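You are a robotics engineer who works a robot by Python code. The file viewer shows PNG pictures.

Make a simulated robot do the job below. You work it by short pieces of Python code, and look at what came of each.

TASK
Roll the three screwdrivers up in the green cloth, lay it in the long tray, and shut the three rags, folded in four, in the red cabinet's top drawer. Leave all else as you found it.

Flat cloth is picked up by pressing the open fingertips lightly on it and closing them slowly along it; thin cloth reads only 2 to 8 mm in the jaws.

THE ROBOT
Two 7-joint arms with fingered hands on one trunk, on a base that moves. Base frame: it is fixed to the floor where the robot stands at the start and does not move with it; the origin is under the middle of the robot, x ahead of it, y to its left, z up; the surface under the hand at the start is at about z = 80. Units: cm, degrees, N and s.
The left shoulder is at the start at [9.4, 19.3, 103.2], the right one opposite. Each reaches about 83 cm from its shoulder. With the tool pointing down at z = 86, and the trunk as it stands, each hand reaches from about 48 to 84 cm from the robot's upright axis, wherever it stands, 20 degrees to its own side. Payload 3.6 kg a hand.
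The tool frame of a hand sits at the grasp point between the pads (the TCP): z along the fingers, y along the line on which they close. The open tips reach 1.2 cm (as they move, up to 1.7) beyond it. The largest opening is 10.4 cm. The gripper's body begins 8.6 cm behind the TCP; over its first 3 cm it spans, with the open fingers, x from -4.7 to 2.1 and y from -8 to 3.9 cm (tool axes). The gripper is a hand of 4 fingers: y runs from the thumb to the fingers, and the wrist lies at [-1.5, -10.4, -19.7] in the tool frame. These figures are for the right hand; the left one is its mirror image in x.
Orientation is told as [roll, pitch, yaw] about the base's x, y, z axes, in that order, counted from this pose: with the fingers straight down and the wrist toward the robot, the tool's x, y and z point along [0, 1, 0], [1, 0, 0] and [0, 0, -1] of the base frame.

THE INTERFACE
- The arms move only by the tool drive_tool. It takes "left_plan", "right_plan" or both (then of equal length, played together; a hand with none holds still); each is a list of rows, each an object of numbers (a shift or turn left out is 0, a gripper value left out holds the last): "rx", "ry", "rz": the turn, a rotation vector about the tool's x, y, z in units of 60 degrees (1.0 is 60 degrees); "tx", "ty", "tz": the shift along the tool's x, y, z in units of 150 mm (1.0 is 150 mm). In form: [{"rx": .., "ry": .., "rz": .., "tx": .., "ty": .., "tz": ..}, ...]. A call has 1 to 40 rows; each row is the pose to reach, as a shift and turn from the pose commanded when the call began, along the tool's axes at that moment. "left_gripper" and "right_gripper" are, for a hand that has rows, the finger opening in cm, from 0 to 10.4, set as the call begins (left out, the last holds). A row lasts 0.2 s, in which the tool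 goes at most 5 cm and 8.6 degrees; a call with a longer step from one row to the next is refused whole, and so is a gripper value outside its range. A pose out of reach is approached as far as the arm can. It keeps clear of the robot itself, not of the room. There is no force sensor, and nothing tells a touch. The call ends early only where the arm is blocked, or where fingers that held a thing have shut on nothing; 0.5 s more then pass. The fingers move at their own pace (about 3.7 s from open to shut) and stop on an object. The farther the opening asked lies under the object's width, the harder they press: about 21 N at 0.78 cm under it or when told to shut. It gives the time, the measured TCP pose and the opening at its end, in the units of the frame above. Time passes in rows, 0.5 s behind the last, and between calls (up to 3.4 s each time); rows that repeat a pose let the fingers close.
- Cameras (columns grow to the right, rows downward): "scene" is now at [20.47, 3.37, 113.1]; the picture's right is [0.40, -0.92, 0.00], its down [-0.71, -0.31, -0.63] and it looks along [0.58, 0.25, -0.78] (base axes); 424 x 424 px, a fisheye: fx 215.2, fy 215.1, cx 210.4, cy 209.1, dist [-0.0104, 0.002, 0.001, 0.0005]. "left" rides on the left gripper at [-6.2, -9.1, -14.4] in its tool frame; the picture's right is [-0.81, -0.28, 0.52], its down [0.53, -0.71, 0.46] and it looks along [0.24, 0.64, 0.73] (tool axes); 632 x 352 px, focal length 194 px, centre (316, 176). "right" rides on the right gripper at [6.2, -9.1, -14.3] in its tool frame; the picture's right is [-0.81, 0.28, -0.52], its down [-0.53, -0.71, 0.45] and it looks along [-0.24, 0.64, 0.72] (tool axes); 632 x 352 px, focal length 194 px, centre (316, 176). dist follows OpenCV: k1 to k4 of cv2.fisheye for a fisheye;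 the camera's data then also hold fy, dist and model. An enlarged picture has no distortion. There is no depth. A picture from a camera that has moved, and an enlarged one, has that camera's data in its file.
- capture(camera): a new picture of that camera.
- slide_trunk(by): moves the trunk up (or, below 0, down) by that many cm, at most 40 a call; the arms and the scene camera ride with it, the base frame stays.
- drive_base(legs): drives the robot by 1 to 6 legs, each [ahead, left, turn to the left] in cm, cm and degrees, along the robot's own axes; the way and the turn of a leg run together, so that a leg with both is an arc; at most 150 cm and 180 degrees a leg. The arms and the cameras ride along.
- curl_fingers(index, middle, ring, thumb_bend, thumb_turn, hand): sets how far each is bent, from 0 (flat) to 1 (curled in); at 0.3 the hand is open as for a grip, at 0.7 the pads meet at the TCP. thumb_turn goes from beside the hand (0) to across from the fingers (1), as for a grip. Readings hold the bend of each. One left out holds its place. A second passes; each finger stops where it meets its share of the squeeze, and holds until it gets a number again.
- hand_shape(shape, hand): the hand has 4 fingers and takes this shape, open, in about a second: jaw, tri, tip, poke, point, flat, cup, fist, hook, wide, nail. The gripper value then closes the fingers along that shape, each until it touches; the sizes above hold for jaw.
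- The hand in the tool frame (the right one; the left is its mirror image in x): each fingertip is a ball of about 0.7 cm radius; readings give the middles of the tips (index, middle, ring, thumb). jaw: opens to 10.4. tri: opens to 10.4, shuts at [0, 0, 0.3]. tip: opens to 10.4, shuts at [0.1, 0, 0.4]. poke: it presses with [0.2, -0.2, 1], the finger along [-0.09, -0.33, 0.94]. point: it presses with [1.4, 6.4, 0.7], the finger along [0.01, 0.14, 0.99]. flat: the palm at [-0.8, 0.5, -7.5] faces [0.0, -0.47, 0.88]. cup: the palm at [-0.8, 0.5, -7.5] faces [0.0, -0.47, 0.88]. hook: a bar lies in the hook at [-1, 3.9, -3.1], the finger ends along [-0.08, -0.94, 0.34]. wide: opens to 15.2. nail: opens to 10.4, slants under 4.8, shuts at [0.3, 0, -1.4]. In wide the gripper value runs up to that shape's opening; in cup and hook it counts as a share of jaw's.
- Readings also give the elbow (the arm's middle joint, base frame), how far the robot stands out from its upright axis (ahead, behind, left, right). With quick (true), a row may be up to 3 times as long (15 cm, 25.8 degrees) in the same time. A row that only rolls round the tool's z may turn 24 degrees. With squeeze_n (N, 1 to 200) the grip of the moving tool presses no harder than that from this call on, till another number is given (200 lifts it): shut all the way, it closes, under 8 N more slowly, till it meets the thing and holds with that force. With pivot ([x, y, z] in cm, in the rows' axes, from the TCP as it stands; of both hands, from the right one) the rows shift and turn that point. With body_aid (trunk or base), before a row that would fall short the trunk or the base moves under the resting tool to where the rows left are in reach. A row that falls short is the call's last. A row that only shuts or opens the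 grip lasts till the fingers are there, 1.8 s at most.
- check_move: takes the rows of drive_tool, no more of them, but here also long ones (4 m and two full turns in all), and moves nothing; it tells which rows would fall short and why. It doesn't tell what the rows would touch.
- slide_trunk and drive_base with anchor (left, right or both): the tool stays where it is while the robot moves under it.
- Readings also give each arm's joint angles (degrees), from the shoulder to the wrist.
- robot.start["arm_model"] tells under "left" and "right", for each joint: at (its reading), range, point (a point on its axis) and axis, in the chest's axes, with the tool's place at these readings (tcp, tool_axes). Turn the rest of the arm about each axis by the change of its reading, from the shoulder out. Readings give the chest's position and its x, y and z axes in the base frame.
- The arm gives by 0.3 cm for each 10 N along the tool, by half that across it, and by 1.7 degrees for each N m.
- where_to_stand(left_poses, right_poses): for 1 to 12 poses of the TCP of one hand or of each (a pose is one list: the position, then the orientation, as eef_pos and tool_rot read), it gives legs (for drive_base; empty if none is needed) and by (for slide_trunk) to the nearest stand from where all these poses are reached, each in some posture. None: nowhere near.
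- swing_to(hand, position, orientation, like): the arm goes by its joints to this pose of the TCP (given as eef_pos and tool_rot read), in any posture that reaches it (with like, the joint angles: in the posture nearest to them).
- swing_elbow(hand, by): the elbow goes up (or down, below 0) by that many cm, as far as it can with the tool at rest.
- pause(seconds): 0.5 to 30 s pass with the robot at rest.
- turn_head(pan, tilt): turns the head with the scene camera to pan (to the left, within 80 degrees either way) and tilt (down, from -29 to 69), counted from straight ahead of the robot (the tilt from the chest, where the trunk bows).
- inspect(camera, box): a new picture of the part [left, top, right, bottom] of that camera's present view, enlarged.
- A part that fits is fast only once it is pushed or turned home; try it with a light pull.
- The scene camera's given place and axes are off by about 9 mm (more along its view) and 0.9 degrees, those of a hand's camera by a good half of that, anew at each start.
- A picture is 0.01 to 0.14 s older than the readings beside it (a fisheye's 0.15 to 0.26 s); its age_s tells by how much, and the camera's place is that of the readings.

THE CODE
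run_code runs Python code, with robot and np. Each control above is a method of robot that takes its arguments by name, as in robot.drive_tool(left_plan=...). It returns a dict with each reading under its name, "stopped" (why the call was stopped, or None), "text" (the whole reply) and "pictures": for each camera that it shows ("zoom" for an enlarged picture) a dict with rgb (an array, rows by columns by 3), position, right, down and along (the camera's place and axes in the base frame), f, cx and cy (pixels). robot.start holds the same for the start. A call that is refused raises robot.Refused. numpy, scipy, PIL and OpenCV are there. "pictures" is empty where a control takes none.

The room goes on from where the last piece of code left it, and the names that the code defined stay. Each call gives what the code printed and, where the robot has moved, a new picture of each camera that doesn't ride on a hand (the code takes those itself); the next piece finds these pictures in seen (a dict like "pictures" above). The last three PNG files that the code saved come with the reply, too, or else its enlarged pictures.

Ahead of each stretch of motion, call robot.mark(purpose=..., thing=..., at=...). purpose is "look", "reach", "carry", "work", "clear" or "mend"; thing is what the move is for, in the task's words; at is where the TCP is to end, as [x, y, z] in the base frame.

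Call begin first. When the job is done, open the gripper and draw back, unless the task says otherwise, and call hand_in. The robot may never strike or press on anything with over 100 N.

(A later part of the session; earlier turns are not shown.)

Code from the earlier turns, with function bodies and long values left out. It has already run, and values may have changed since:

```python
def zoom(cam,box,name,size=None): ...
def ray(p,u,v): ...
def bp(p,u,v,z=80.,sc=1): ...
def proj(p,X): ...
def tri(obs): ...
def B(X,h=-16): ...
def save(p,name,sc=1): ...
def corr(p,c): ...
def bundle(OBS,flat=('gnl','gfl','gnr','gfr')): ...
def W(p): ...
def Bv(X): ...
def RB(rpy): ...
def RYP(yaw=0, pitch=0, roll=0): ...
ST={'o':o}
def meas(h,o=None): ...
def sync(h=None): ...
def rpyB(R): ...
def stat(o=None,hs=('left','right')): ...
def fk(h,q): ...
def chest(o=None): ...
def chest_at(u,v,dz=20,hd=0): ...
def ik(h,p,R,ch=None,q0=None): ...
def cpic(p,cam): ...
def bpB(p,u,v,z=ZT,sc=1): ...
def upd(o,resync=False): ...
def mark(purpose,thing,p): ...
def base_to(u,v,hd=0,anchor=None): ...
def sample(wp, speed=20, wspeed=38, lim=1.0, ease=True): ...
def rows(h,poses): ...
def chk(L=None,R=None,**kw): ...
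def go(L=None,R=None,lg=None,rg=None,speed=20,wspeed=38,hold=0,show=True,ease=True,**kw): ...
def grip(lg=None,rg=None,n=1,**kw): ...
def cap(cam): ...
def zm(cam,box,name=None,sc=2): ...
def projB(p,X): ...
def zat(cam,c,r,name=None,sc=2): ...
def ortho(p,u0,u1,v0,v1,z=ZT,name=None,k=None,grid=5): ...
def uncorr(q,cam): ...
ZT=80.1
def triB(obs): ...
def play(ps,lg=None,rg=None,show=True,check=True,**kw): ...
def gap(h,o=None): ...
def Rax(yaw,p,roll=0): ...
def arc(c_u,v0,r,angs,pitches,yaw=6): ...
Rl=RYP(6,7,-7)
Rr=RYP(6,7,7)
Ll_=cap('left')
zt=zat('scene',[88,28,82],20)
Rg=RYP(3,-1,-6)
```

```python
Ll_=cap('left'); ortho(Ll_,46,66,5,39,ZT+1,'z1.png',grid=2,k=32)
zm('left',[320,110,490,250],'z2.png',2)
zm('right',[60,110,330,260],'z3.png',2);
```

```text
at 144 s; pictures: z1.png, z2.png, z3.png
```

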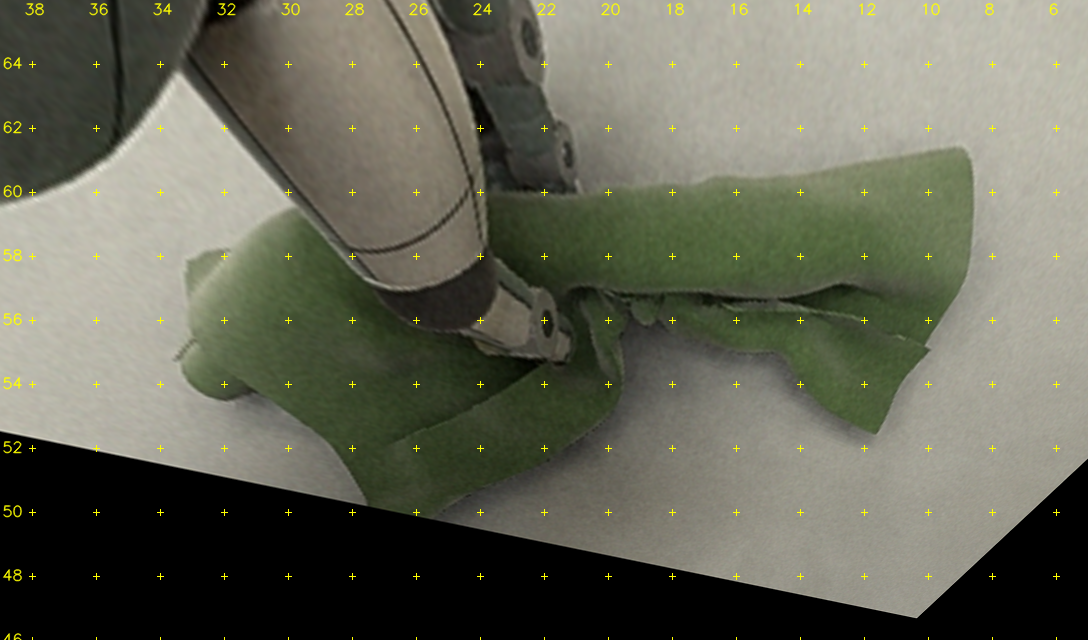

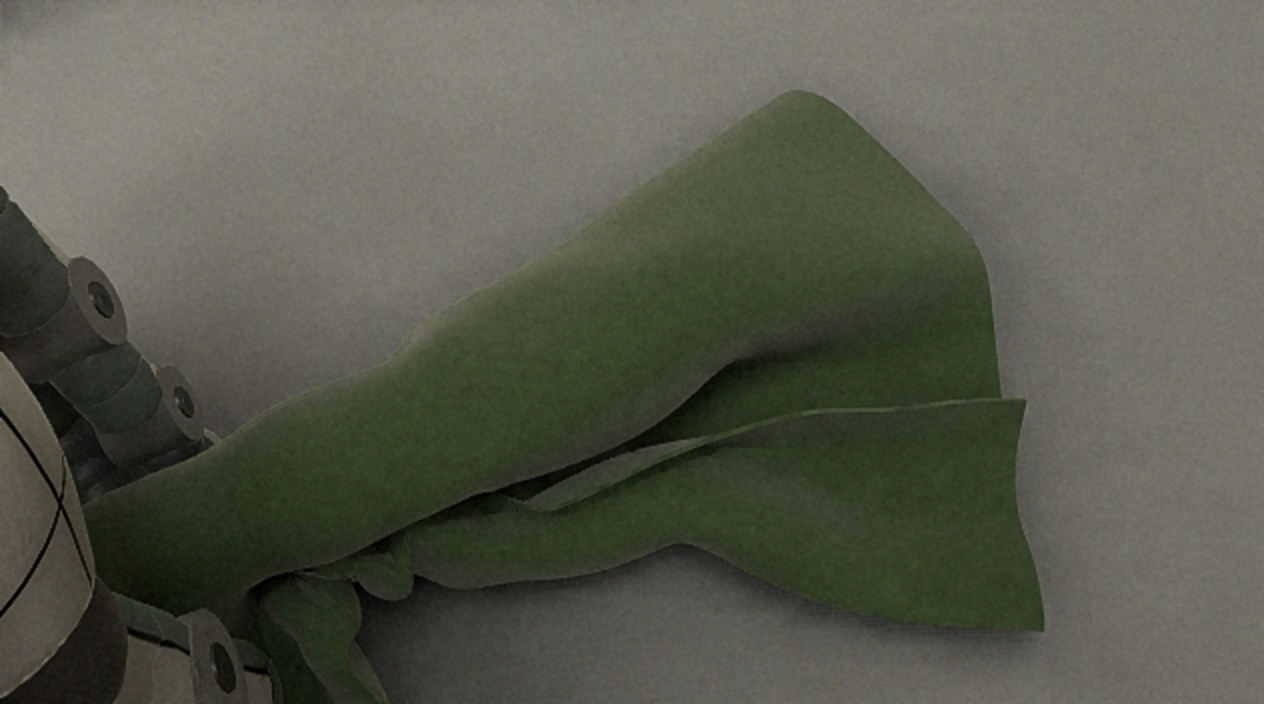

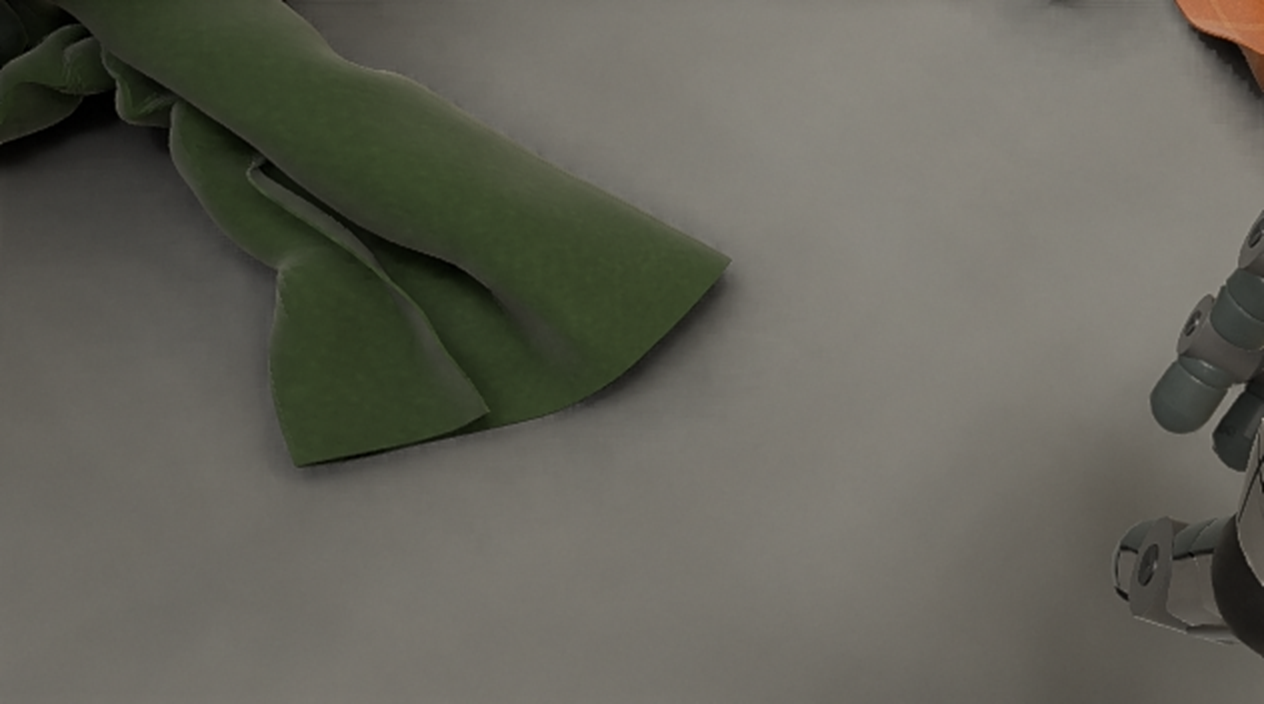

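```python
mark('carry','rolled green cloth',[89,29,82])
go(L=[([59.0,22.2,84],Rg,6),([66,24,90],RYP(1,-3,-6),16),([82.5,28.6,91],RYP(0,-5,-6),22)],squeeze_n=6)
print(ST['o']['left_fingertips'])
base_to(27.5,21.8); stat()
Ll_=cap('left'); save(Ll_,'l.png',2); Rr_=cap('right'); save(Rr_,'r.png',2); zs=zat('scene',[89,28,87],16,'z1.png')
```

```text
left uvz [82.51 28.58 91.16] rpy [-6.3 -4.8 -0.3] open 0.17 q [64.2, 11.8, -32.9, 80.0, 15.2, -71.4, 32.6] elb [ 46.  45. 102.] err [ 0.01 -0.02  0.16]
base [17.87 21.36] 0.0 t 147.1 stopped None
[[-0.44, -0.06, 0.33], [1.23, -0.1, 0.45], [2.63, -0.03, 0.01], [0.02, -2.58, 0.41]]
left uvz [86.46 28.72 91.07] rpy [-6.3 -4.9 -0.2] open 0.12 q [64.0, 11.8, -32.9, 80.2, 15.0, -71.3, 32.8] elb [ 50.  46. 102.] err [0. 0. 0.]
right uvz [62.01 -1.85 89.  ] rpy [-0.1 -4.9  6.1] open 2.15 q [18.5, 60.9, -20.6, 135.3, 23.2, -64.8, 47.5] elb [ 29. -25. 107.] err [0. 0. 0.]
base [21.58 21.67] 0.1 t 151.4 stopped stopped in leg 1: the robot was blocked; the commanded pose is now the measured one
at 153 s; pictures: scene, l.png, r.png, z1.png
```

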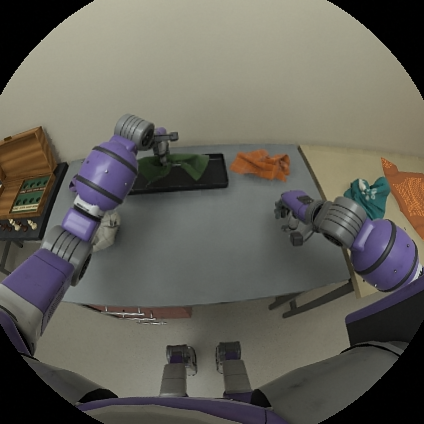

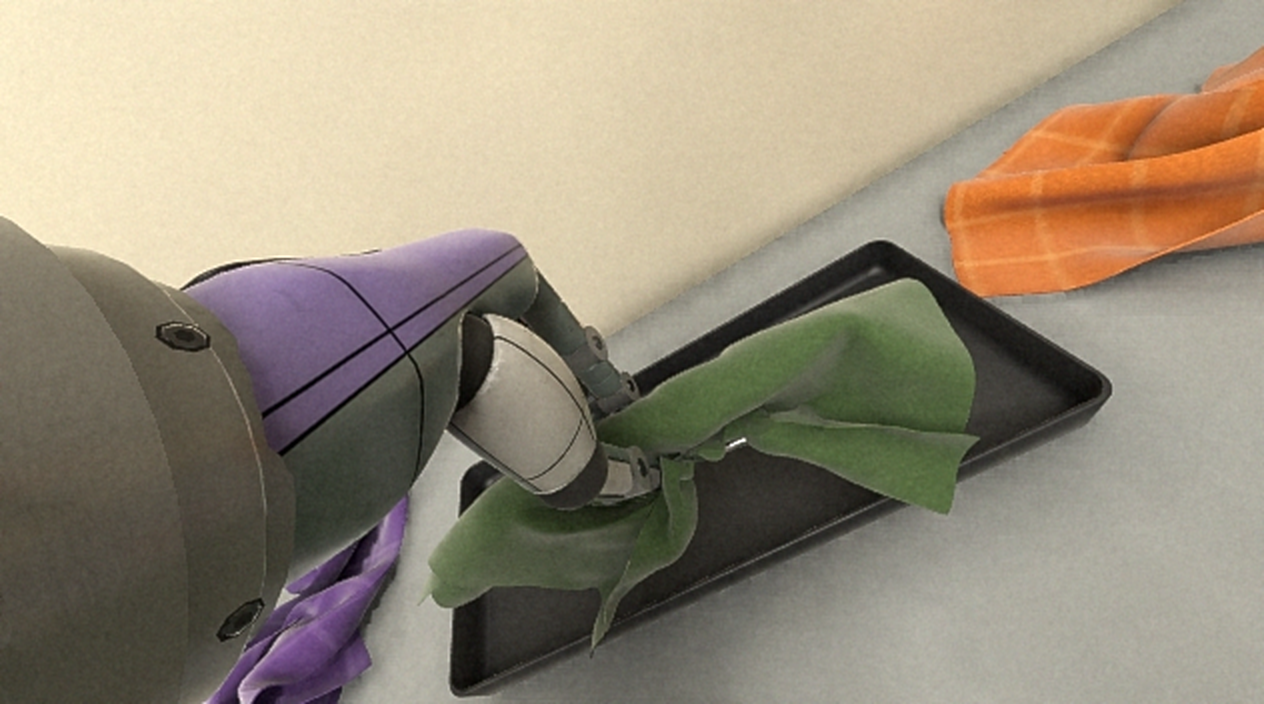

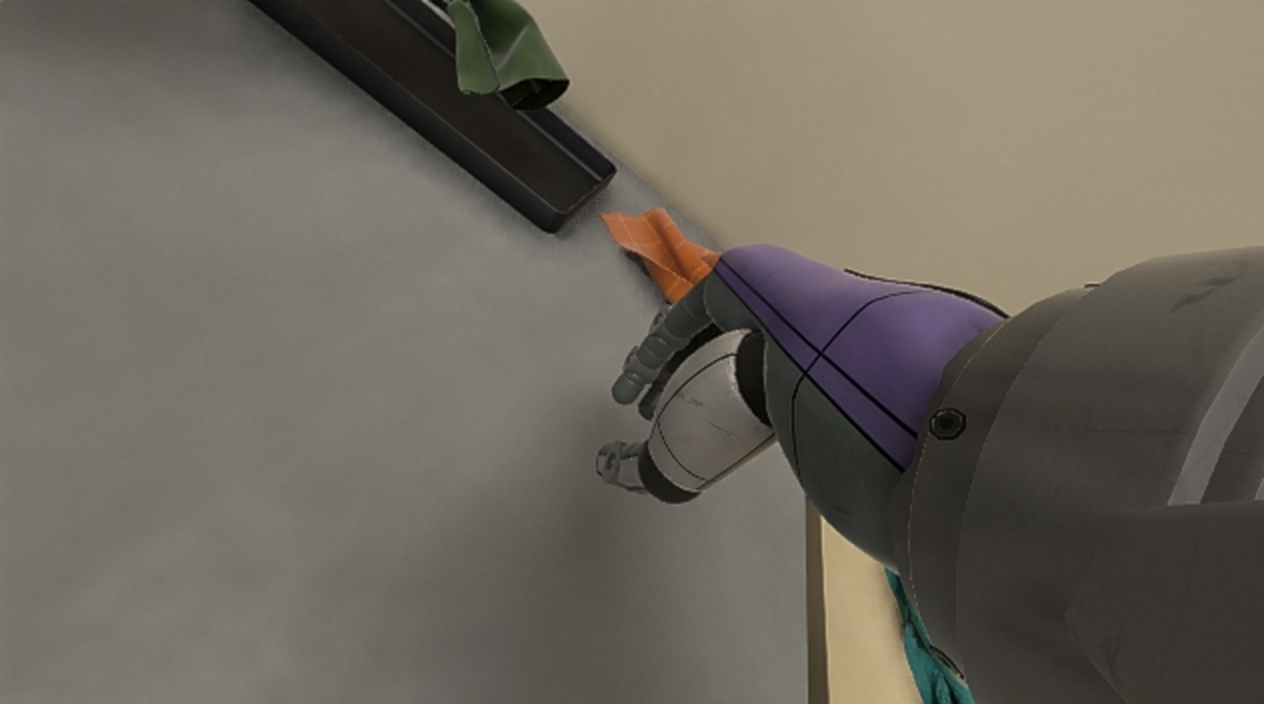

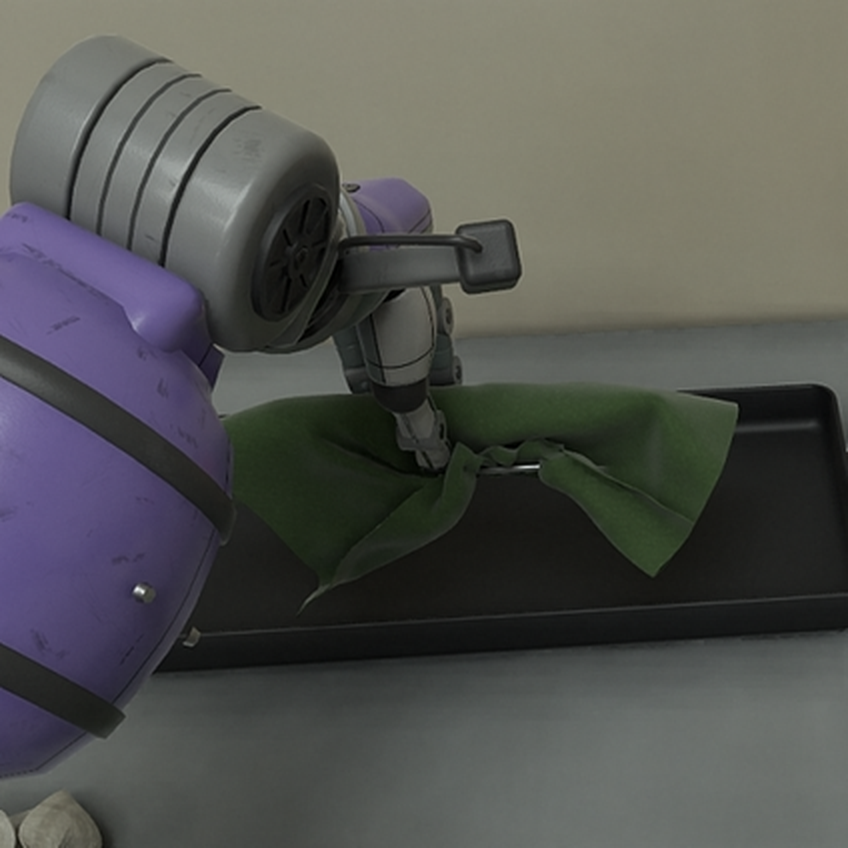

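```python
Ll_=cap('left'); zm('left',[290,120,500,270],'z1.png',2); zs=zat('scene',[86,25,90],8,'z2.png'); zm('right',[190,0,320,80],'z3.png',2)
print(ST['o']['text'])
```

```text
clock: 151.4
left_eef_pos: [91.03, 3.78, 91.07]
left_tool_rot: [-6.3, -4.9, -16.2]
left_opening: 0.12
left_shape: jaw
left_bend: [0.71, 0.72, 0.72, 0.58, 1.0]
left_fingertips: [[-0.44, -0.06, 0.33], [1.23, -0.1, 0.45], [2.63, -0.03, 0.01], [0.02, -2.58, 0.41]]
left_joint angles: [64.0, 11.8, -32.9, 80.2, 15.0, -71.3, 32.8]
left_elbow: [60.4, 30.2, 101.9]
right_eef_pos: [59.1, -18.87, 89.0]
right_tool_rot: [-0.1, -4.9, -9.9]
right_opening: 2.15
right_shape: jaw
right_bend: [0.62, 0.62, 0.62, 0.62, 1.0]
right_fingertips: [[0.59, 1.62, 0.42], [-1.1, 1.84, 0.4], [-2.81, 1.75, -0.01], [0.07, -1.83, 0.29]]
right_joint angles: [18.5, 60.9, -20.6, 135.3, 23.2, -64.8, 47.5]
right_elbow: [21.2, -31.6, 106.9]
trunk travel left (down, up): [-46.0, 7.7]
robot x, y, heading: [26.72, 14.88, -15.9]
stands out: [68.0, 26.0, 31.0, 54.0]
chest position: [30.43, 13.64, 123.9]
chest axes: [[0.8915, -0.2547, -0.3747], [0.2747, 0.9615, 0.0], [0.3603, -0.103, 0.9271]]
head pan, tilt: [-4.9, 54.9]
stopped in leg 1: the robot was blocked; the commanded pose is now the measured one
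at 153 s; pictures: z1.png, z2.png, z3.png
```

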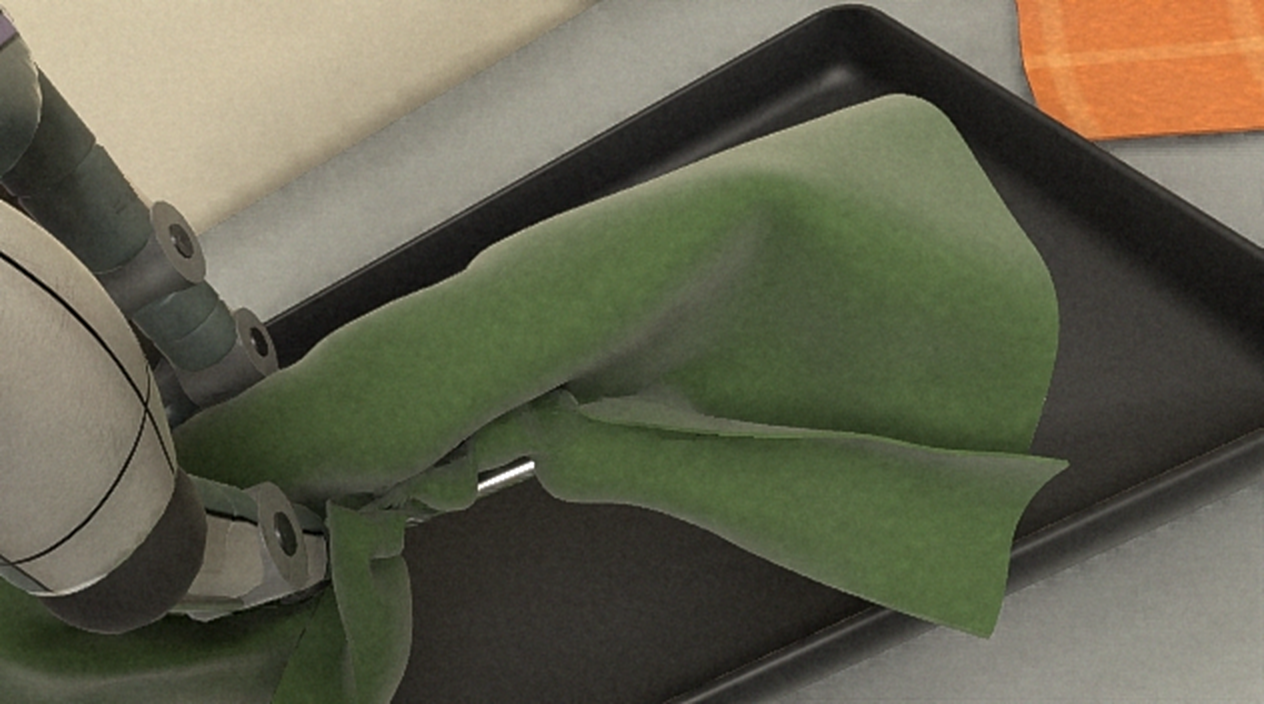

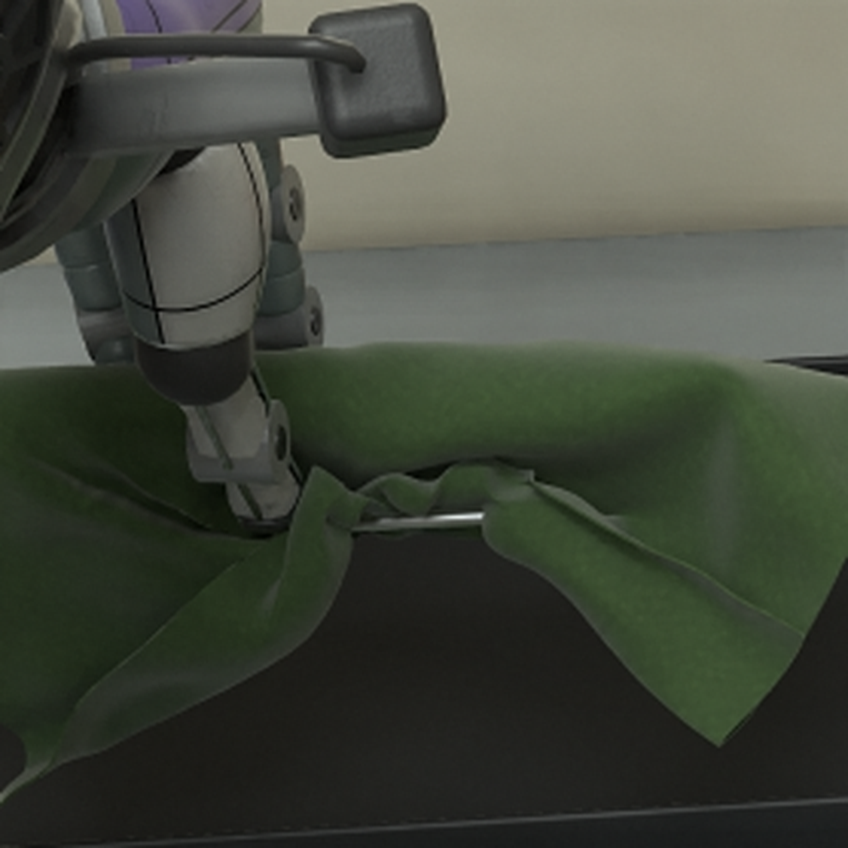

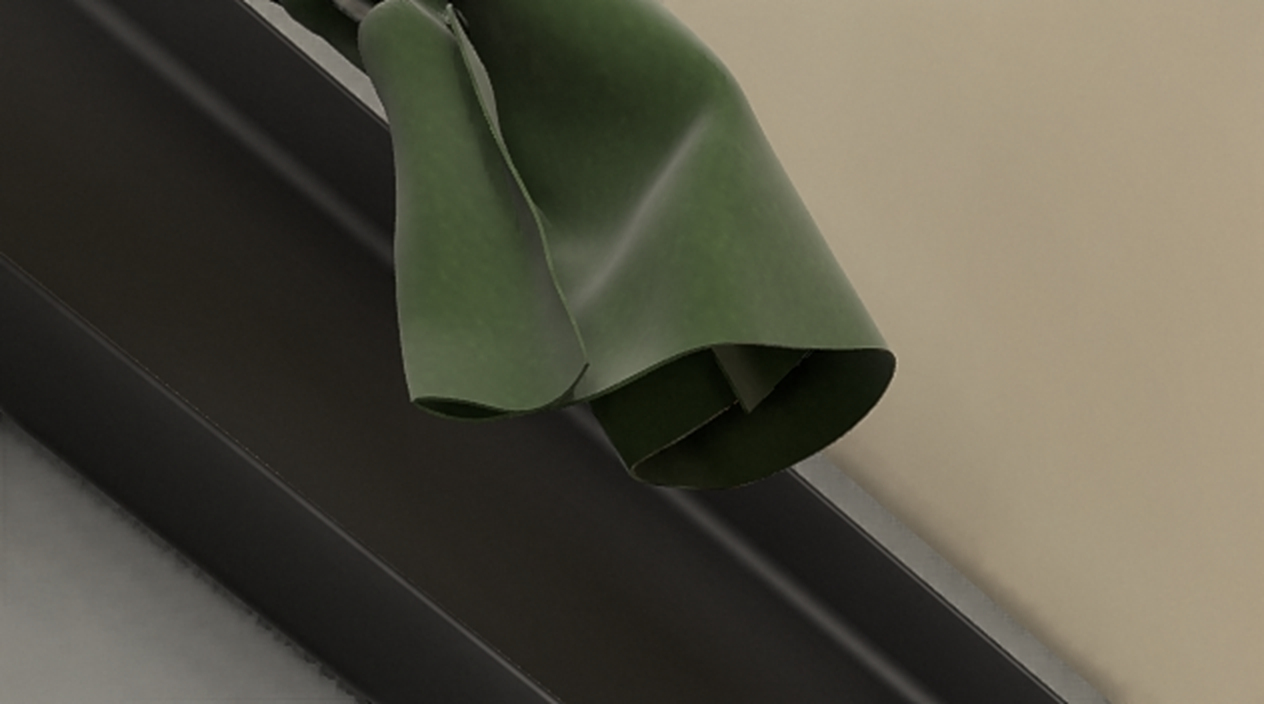

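```python
mark('mend','rolled green cloth',[68,22.2,81.5])
go(L=[([76,25.5,91],RYP(0,-3,-6),18),([65,22.2,87.5],RYP(0,-1,-6),16),([66,22.2,84],RYP(0,-1,-6),8),([69,22.2,81.55],RYP(0,-1,-6),7)])
grip(lg=6.2,show=False)
go(L=[([69,22.4,86],RYP(0,-1,-6),8),([64,36,90],RYP(-20,0,0))],R=[([62,0,89],RYP(10,-4)),([62,5,89],RYP(20,0))],lg=3.4,rg=3.4,speed=14)
zs=zat('scene',[66,21,81],15,'z1.png'); ortho(zs,54,78,5,39,ZT+.5,'z2.png',grid=2,k=30); save(cap('left'),'l.png',2)
```

```text
left uvz [68.84 22.03 82.33] rpy [-6.3 -0.7 -0. ] open 0.17 q [40.3, 13.4, -43.8, 106.3, -0.6, -79.6, 48.9] elb [39. 46. 95.] err [-0.16 -0.17  0.78]
base [21.59 21.67] 0.1 t 155.9 stopped None
left uvz [63.9  35.98 90.07] rpy [ -0.1  -0.3 -20.1] open 3.48 q [35.4, 41.7, -28.4, 130.7, 30.0, -80.2, 27.7] elb [ 35.  60. 100.] err [-0.1  -0.02  0.07]
right uvz [61.9   5.   89.05] rpy [ 0.   0.  20.1] open 3.45 q [33.5, 52.0, -31.9, 133.4, 31.5, -72.8, 33.8] elb [ 34. -21. 104.] err [-0.1  -0.    0.05]
base [21.61 21.66] 0.1 t 160.0 stopped None
at 160 s; pictures: scene, z1.png, z2.png, l.png
```

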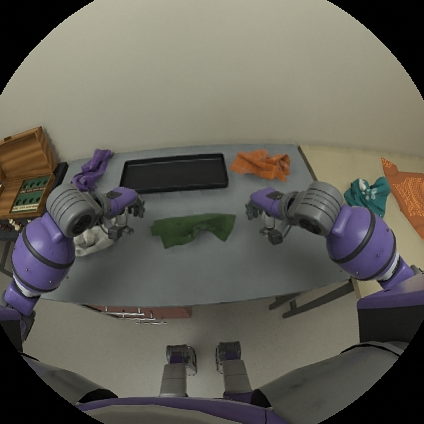

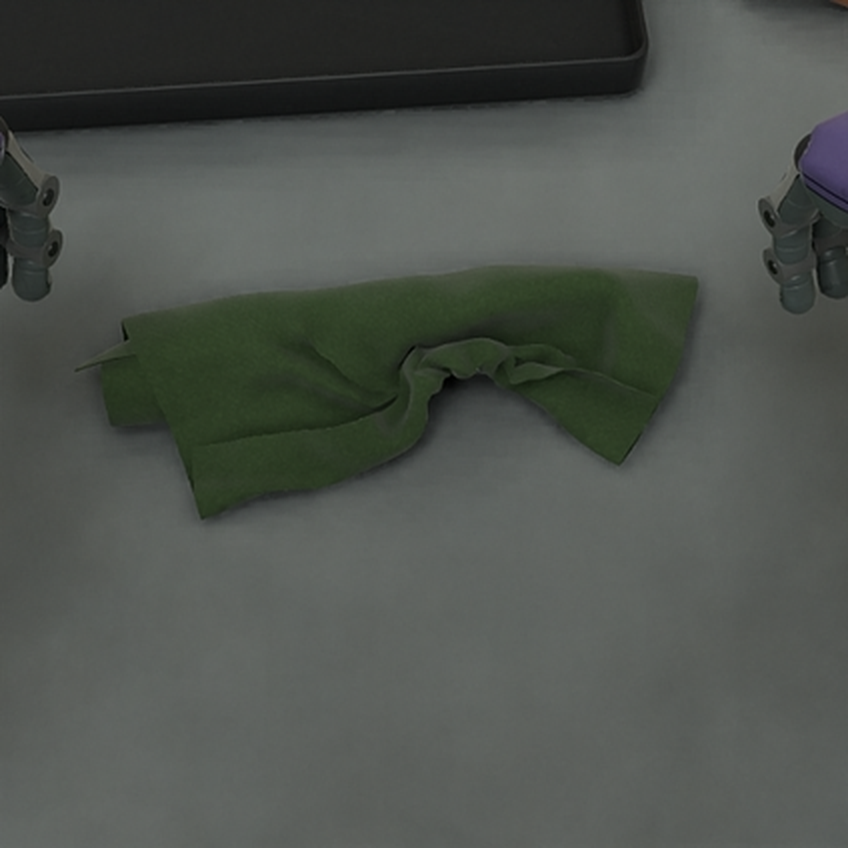

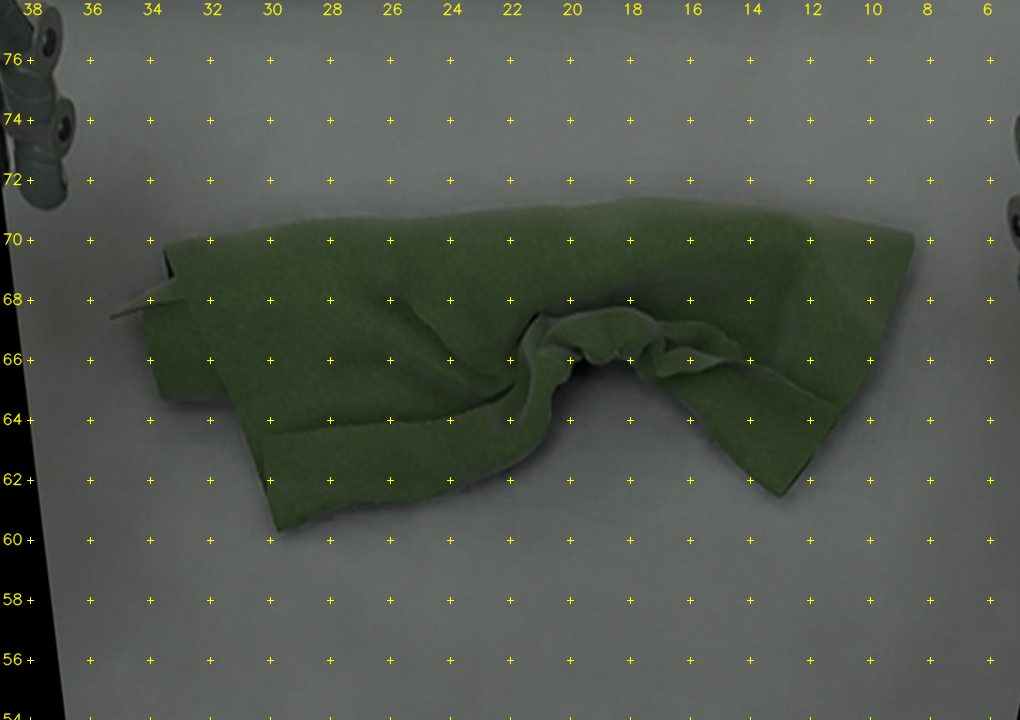

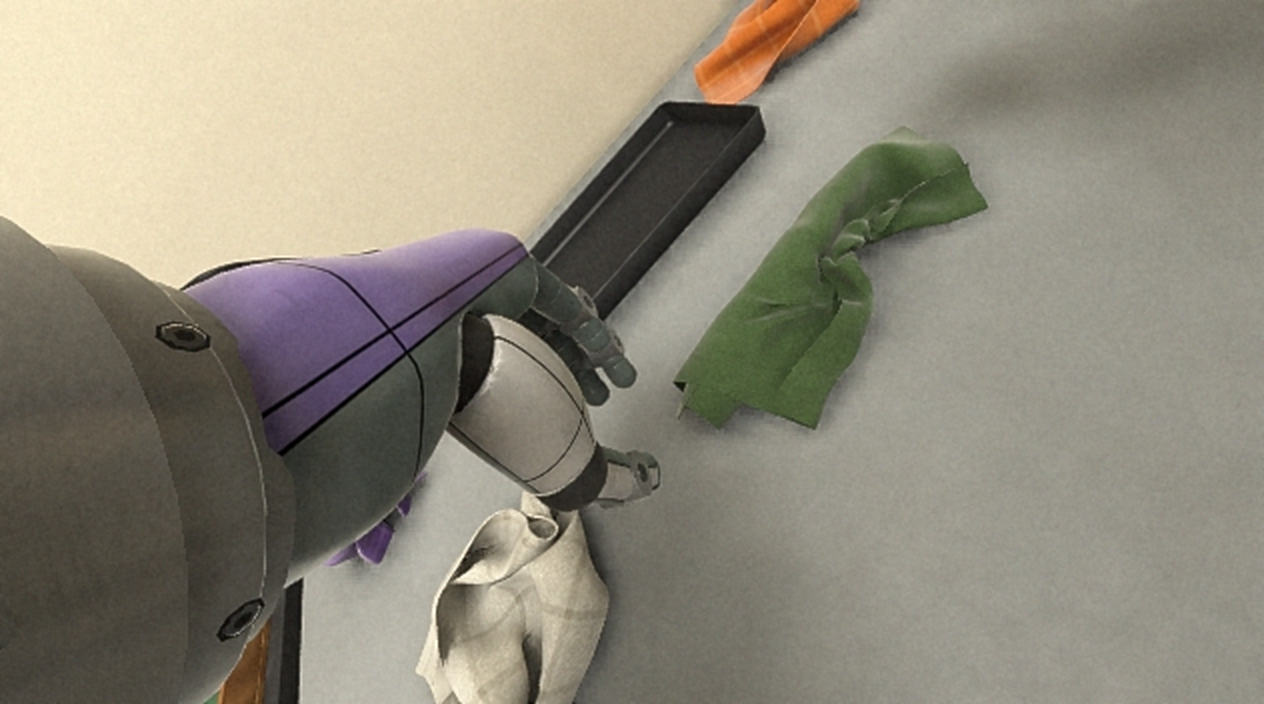

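```python
mark('mend','green cloth',[63.2,20,81])
upd(robot.hand_shape(shape='tri',hand='left'))
Rl=RYP(-78,0); Rr=RYP(-12,0)
go(L=[([63,30,87],RYP(-55,0)),([62.5,27.2,83],Rl)],R=[([63.5,10,86],RYP(0,0)),([64,12.7,83],Rr)],lg=3.0,rg=2.5,speed=8,wspeed=28)
print(ST['o']['left_fingertips'],ST['o']['right_fingertips'])
save(cap('right'),'r.png',2); save(cap('left'),'l.png',2)
```

```text
left uvz [62.43 27.19 83.03] rpy [  0.3  -0.2 -78.2] open 2.9 q [48.7, 36.7, -46.2, 107.8, 63.8, -66.4, -33.1] elb [ 41.  58. 101.] err [-0.07 -0.01  0.03]
right uvz [63.93 12.7  83.02] rpy [  0.   -0.1 -11.9] open 2.52 q [34.7, 23.3, -44.1, 120.4, -5.9, -93.1, 58.4] elb [36. -8. 95.] err [-0.07  0.    0.02]
base [21.61 21.66] 0.1 t 163.9 stopped None
[[-0.75, 2.22, 0.42], [0.89, 2.19, 0.39], [2.5, -0.75, -5.51], [-0.02, -2.31, 0.34]] [[0.56, 1.91, 0.39], [-1.18, 1.94, 0.38], [-2.78, 2.16, -0.07], [0.06, -2.05, 0.3]]
at 164 s; pictures: scene, r.png, l.png
```

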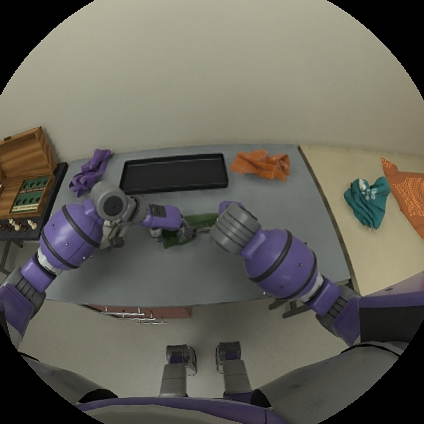

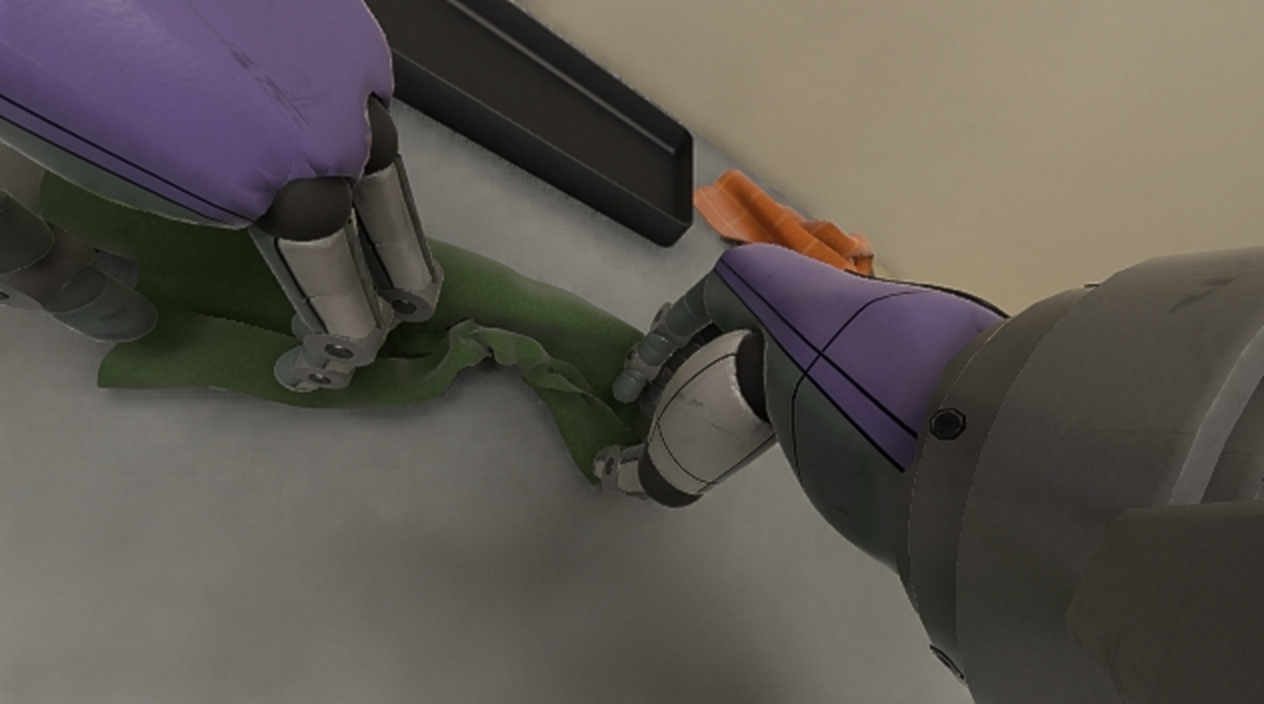

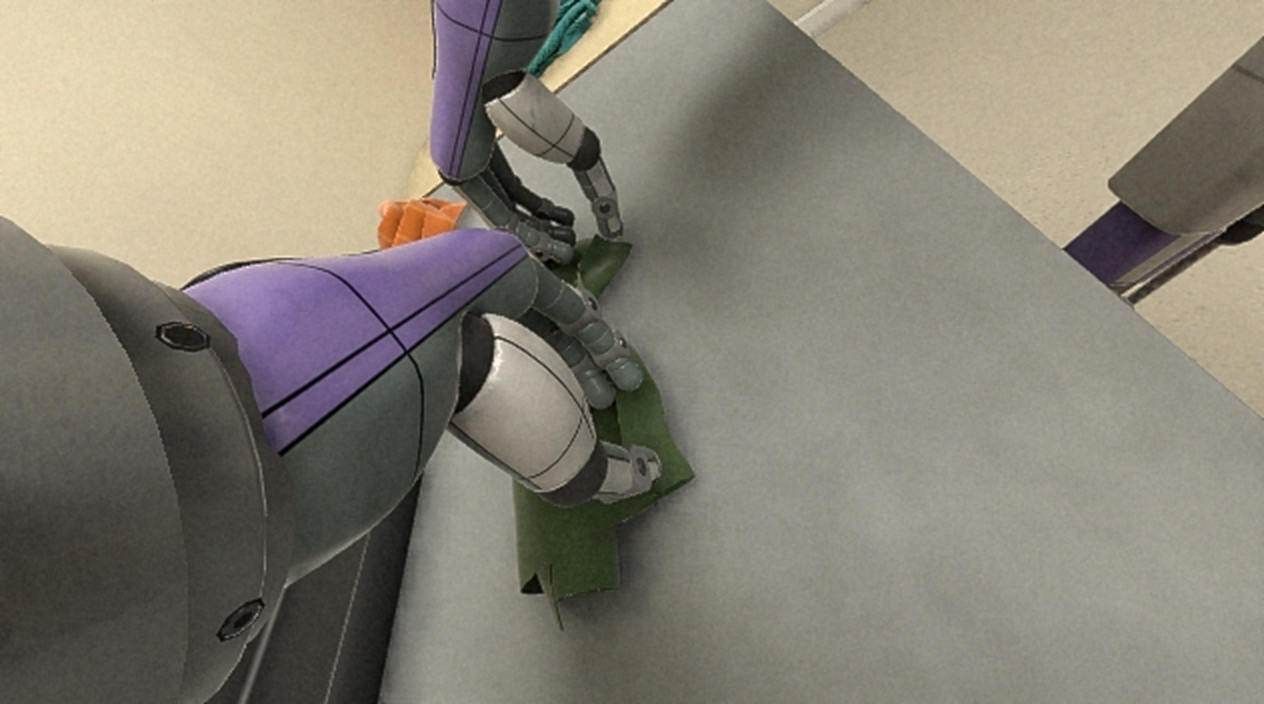

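```python
go(L=[([62.5,27.1,80.95],Rl)],R=[([64.1,12.8,80.95],Rr)],speed=4)
grip(lg=0,rg=0,squeeze_n=20); print(gap('left'),gap('right'))
go(L=[([63,27.3,84],Rl),([66.5,28,89],Rl)],R=[([64.5,12.4,84],Rr),([67.5,11.5,89],Rr)],speed=6); print(gap('left'),gap('right'))
save(cap('right'),'r.png',2); save(cap('left'),'l.png',2); zs=zat('scene',[66,21,84],15,'z1.png')
```

```text
left uvz [62.48 27.09 81.31] rpy [  0.3  -0.2 -78. ] open 2.93 q [47.6, 35.9, -46.9, 105.2, 63.0, -64.3, -35.0] elb [ 40.  57. 100.] err [-0.02 -0.01  0.36]
right uvz [64.08 12.79 81.27] rpy [  0.1  -0.5 -11.9] open 2.58 q [34.0, 23.7, -45.3, 117.5, -7.0, -89.4, 60.0] elb [35. -8. 95.] err [-0.02 -0.01  0.32]
base [21.6  21.67] 0.1 t 165.3 stopped None
left uvz [62.48 27.14 81.29] rpy [  0.2  -0.1 -78. ] open 0.0 q [47.6, 35.9, -46.9, 105.2, 63.0, -64.5, -34.9] elb [ 40.  57. 100.] err [-0.02  0.04  0.34]
right uvz [64.02 12.82 81.33] rpy [  0.1  -0.2 -11.9] open 0.0 q [34.1, 23.6, -45.3, 117.7, -6.7, -89.7, 59.9] elb [35. -8. 95.] err [-0.08  0.02  0.38]
base [21.61 21.66] 0.1 t 167.5 stopped None
[1.05 1.07] [0.93 1.1 ]
left uvz [66.4  27.98 89.07] rpy [ -0.1  -0.1 -78. ] open 0.0 q [57.7, 35.5, -43.5, 105.2, 70.0, -74.0, -32.1] elb [ 44.  57. 103.] err [-0.1  -0.02  0.07]
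right uvz [67.46 11.52 89.08] rpy [  0.   -0.1 -11.9] open 0.0 q [43.5, 22.6, -39.6, 121.7, 1.8, -100.6, 53.8] elb [40. -8. 97.] err [-0.04  0.02  0.08]
base [21.6  21.67] 0.1 t 169.8 stopped None
[1.05 1.18] [0.93 1.1 ]
at 171 s; pictures: scene, r.png, l.png, z1.png
```

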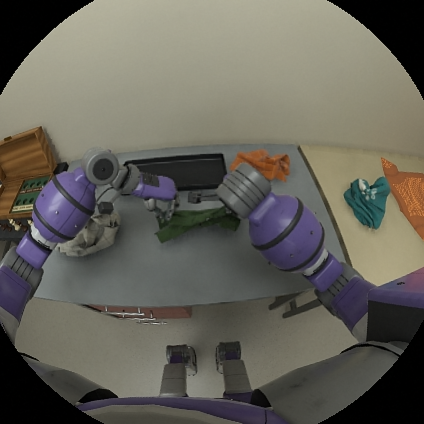

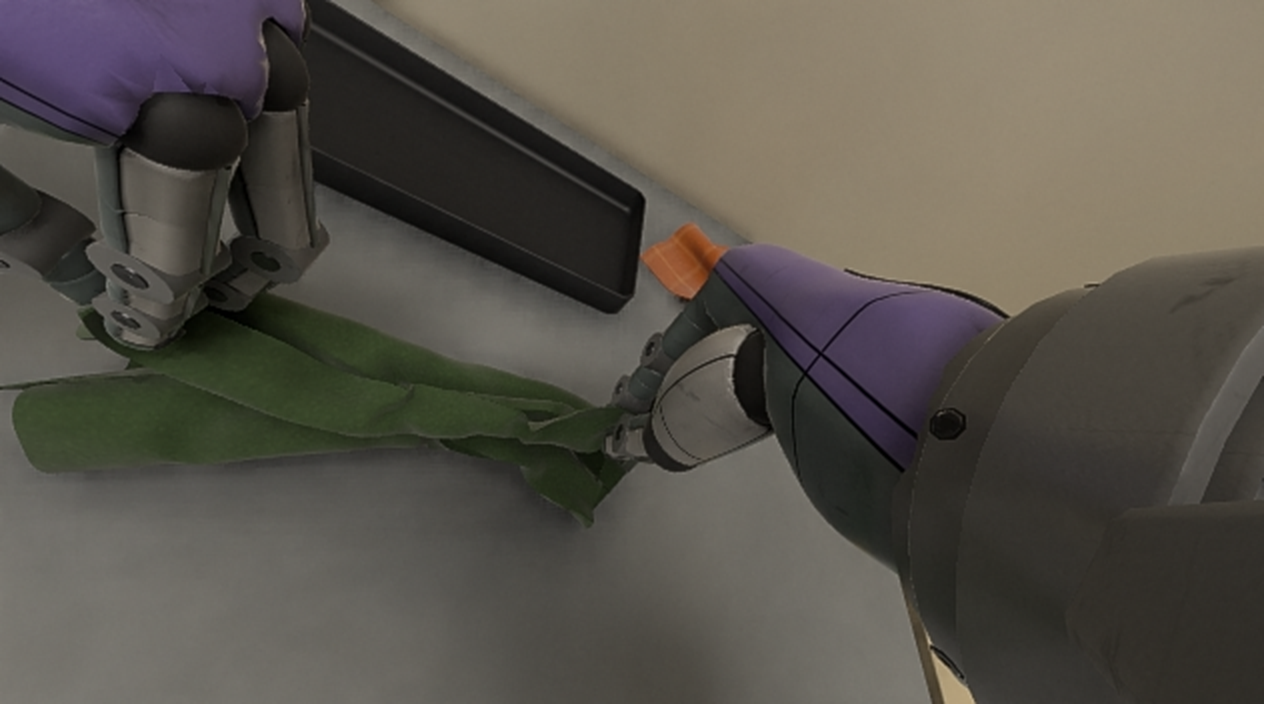

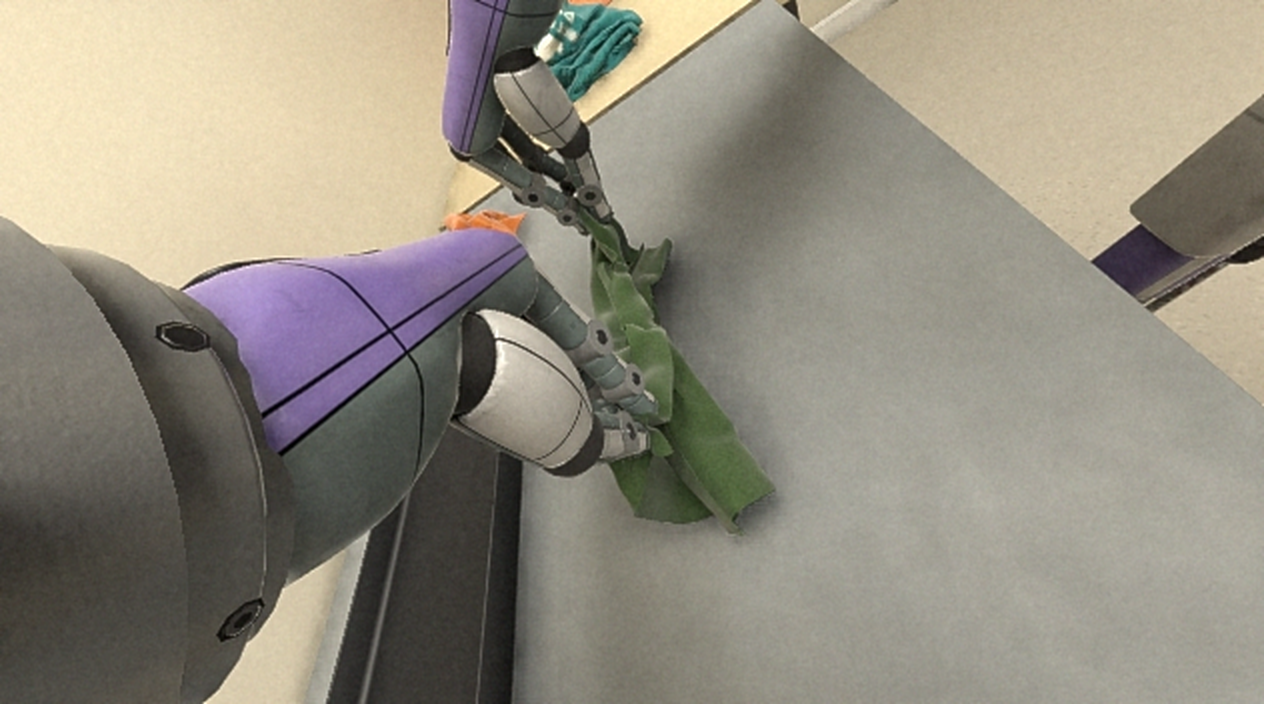

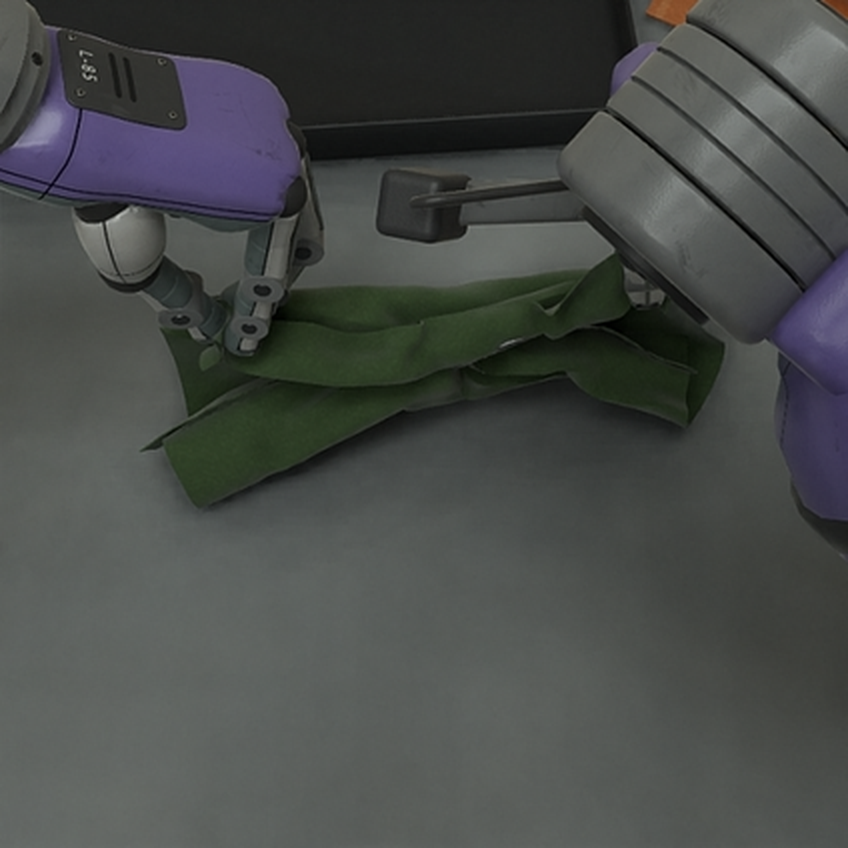

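```python
mark('mend','green cloth',[69,20,97])
go(L=[([68.5,29,96.5],RYP(-70,0))],R=[([69.5,10.5,96.5],RYP(-8,-5))],speed=5); print(gap('left'),gap('right'))
save(cap('right'),'r.png',2); save(cap('left'),'l.png',2); zs=zat('scene',[66,21,86],15,'z1.png')
```

```text
left uvz [68.4  28.98 96.54] rpy [ -0.   -0.2 -69.9] open 0.0 q [64.6, 36.3, -39.5, 109.1, 70.9, -80.2, -19.6] elb [ 47.  58. 105.] err [-0.1  -0.02  0.04]
right uvz [69.39 10.52 96.55] rpy [-0.  -5.1 -8. ] open 0.0 q [50.5, 23.1, -35.6, 127.1, 6.3, -106.0, 47.9] elb [43. -8. 99.] err [-0.11  0.02  0.05]
base [21.6  21.67] 0.1 t 173.3 stopped None
[1.05 1.18] [0.93 1.1 ]
at 175 s; pictures: scene, r.png, l.png, z1.png
```

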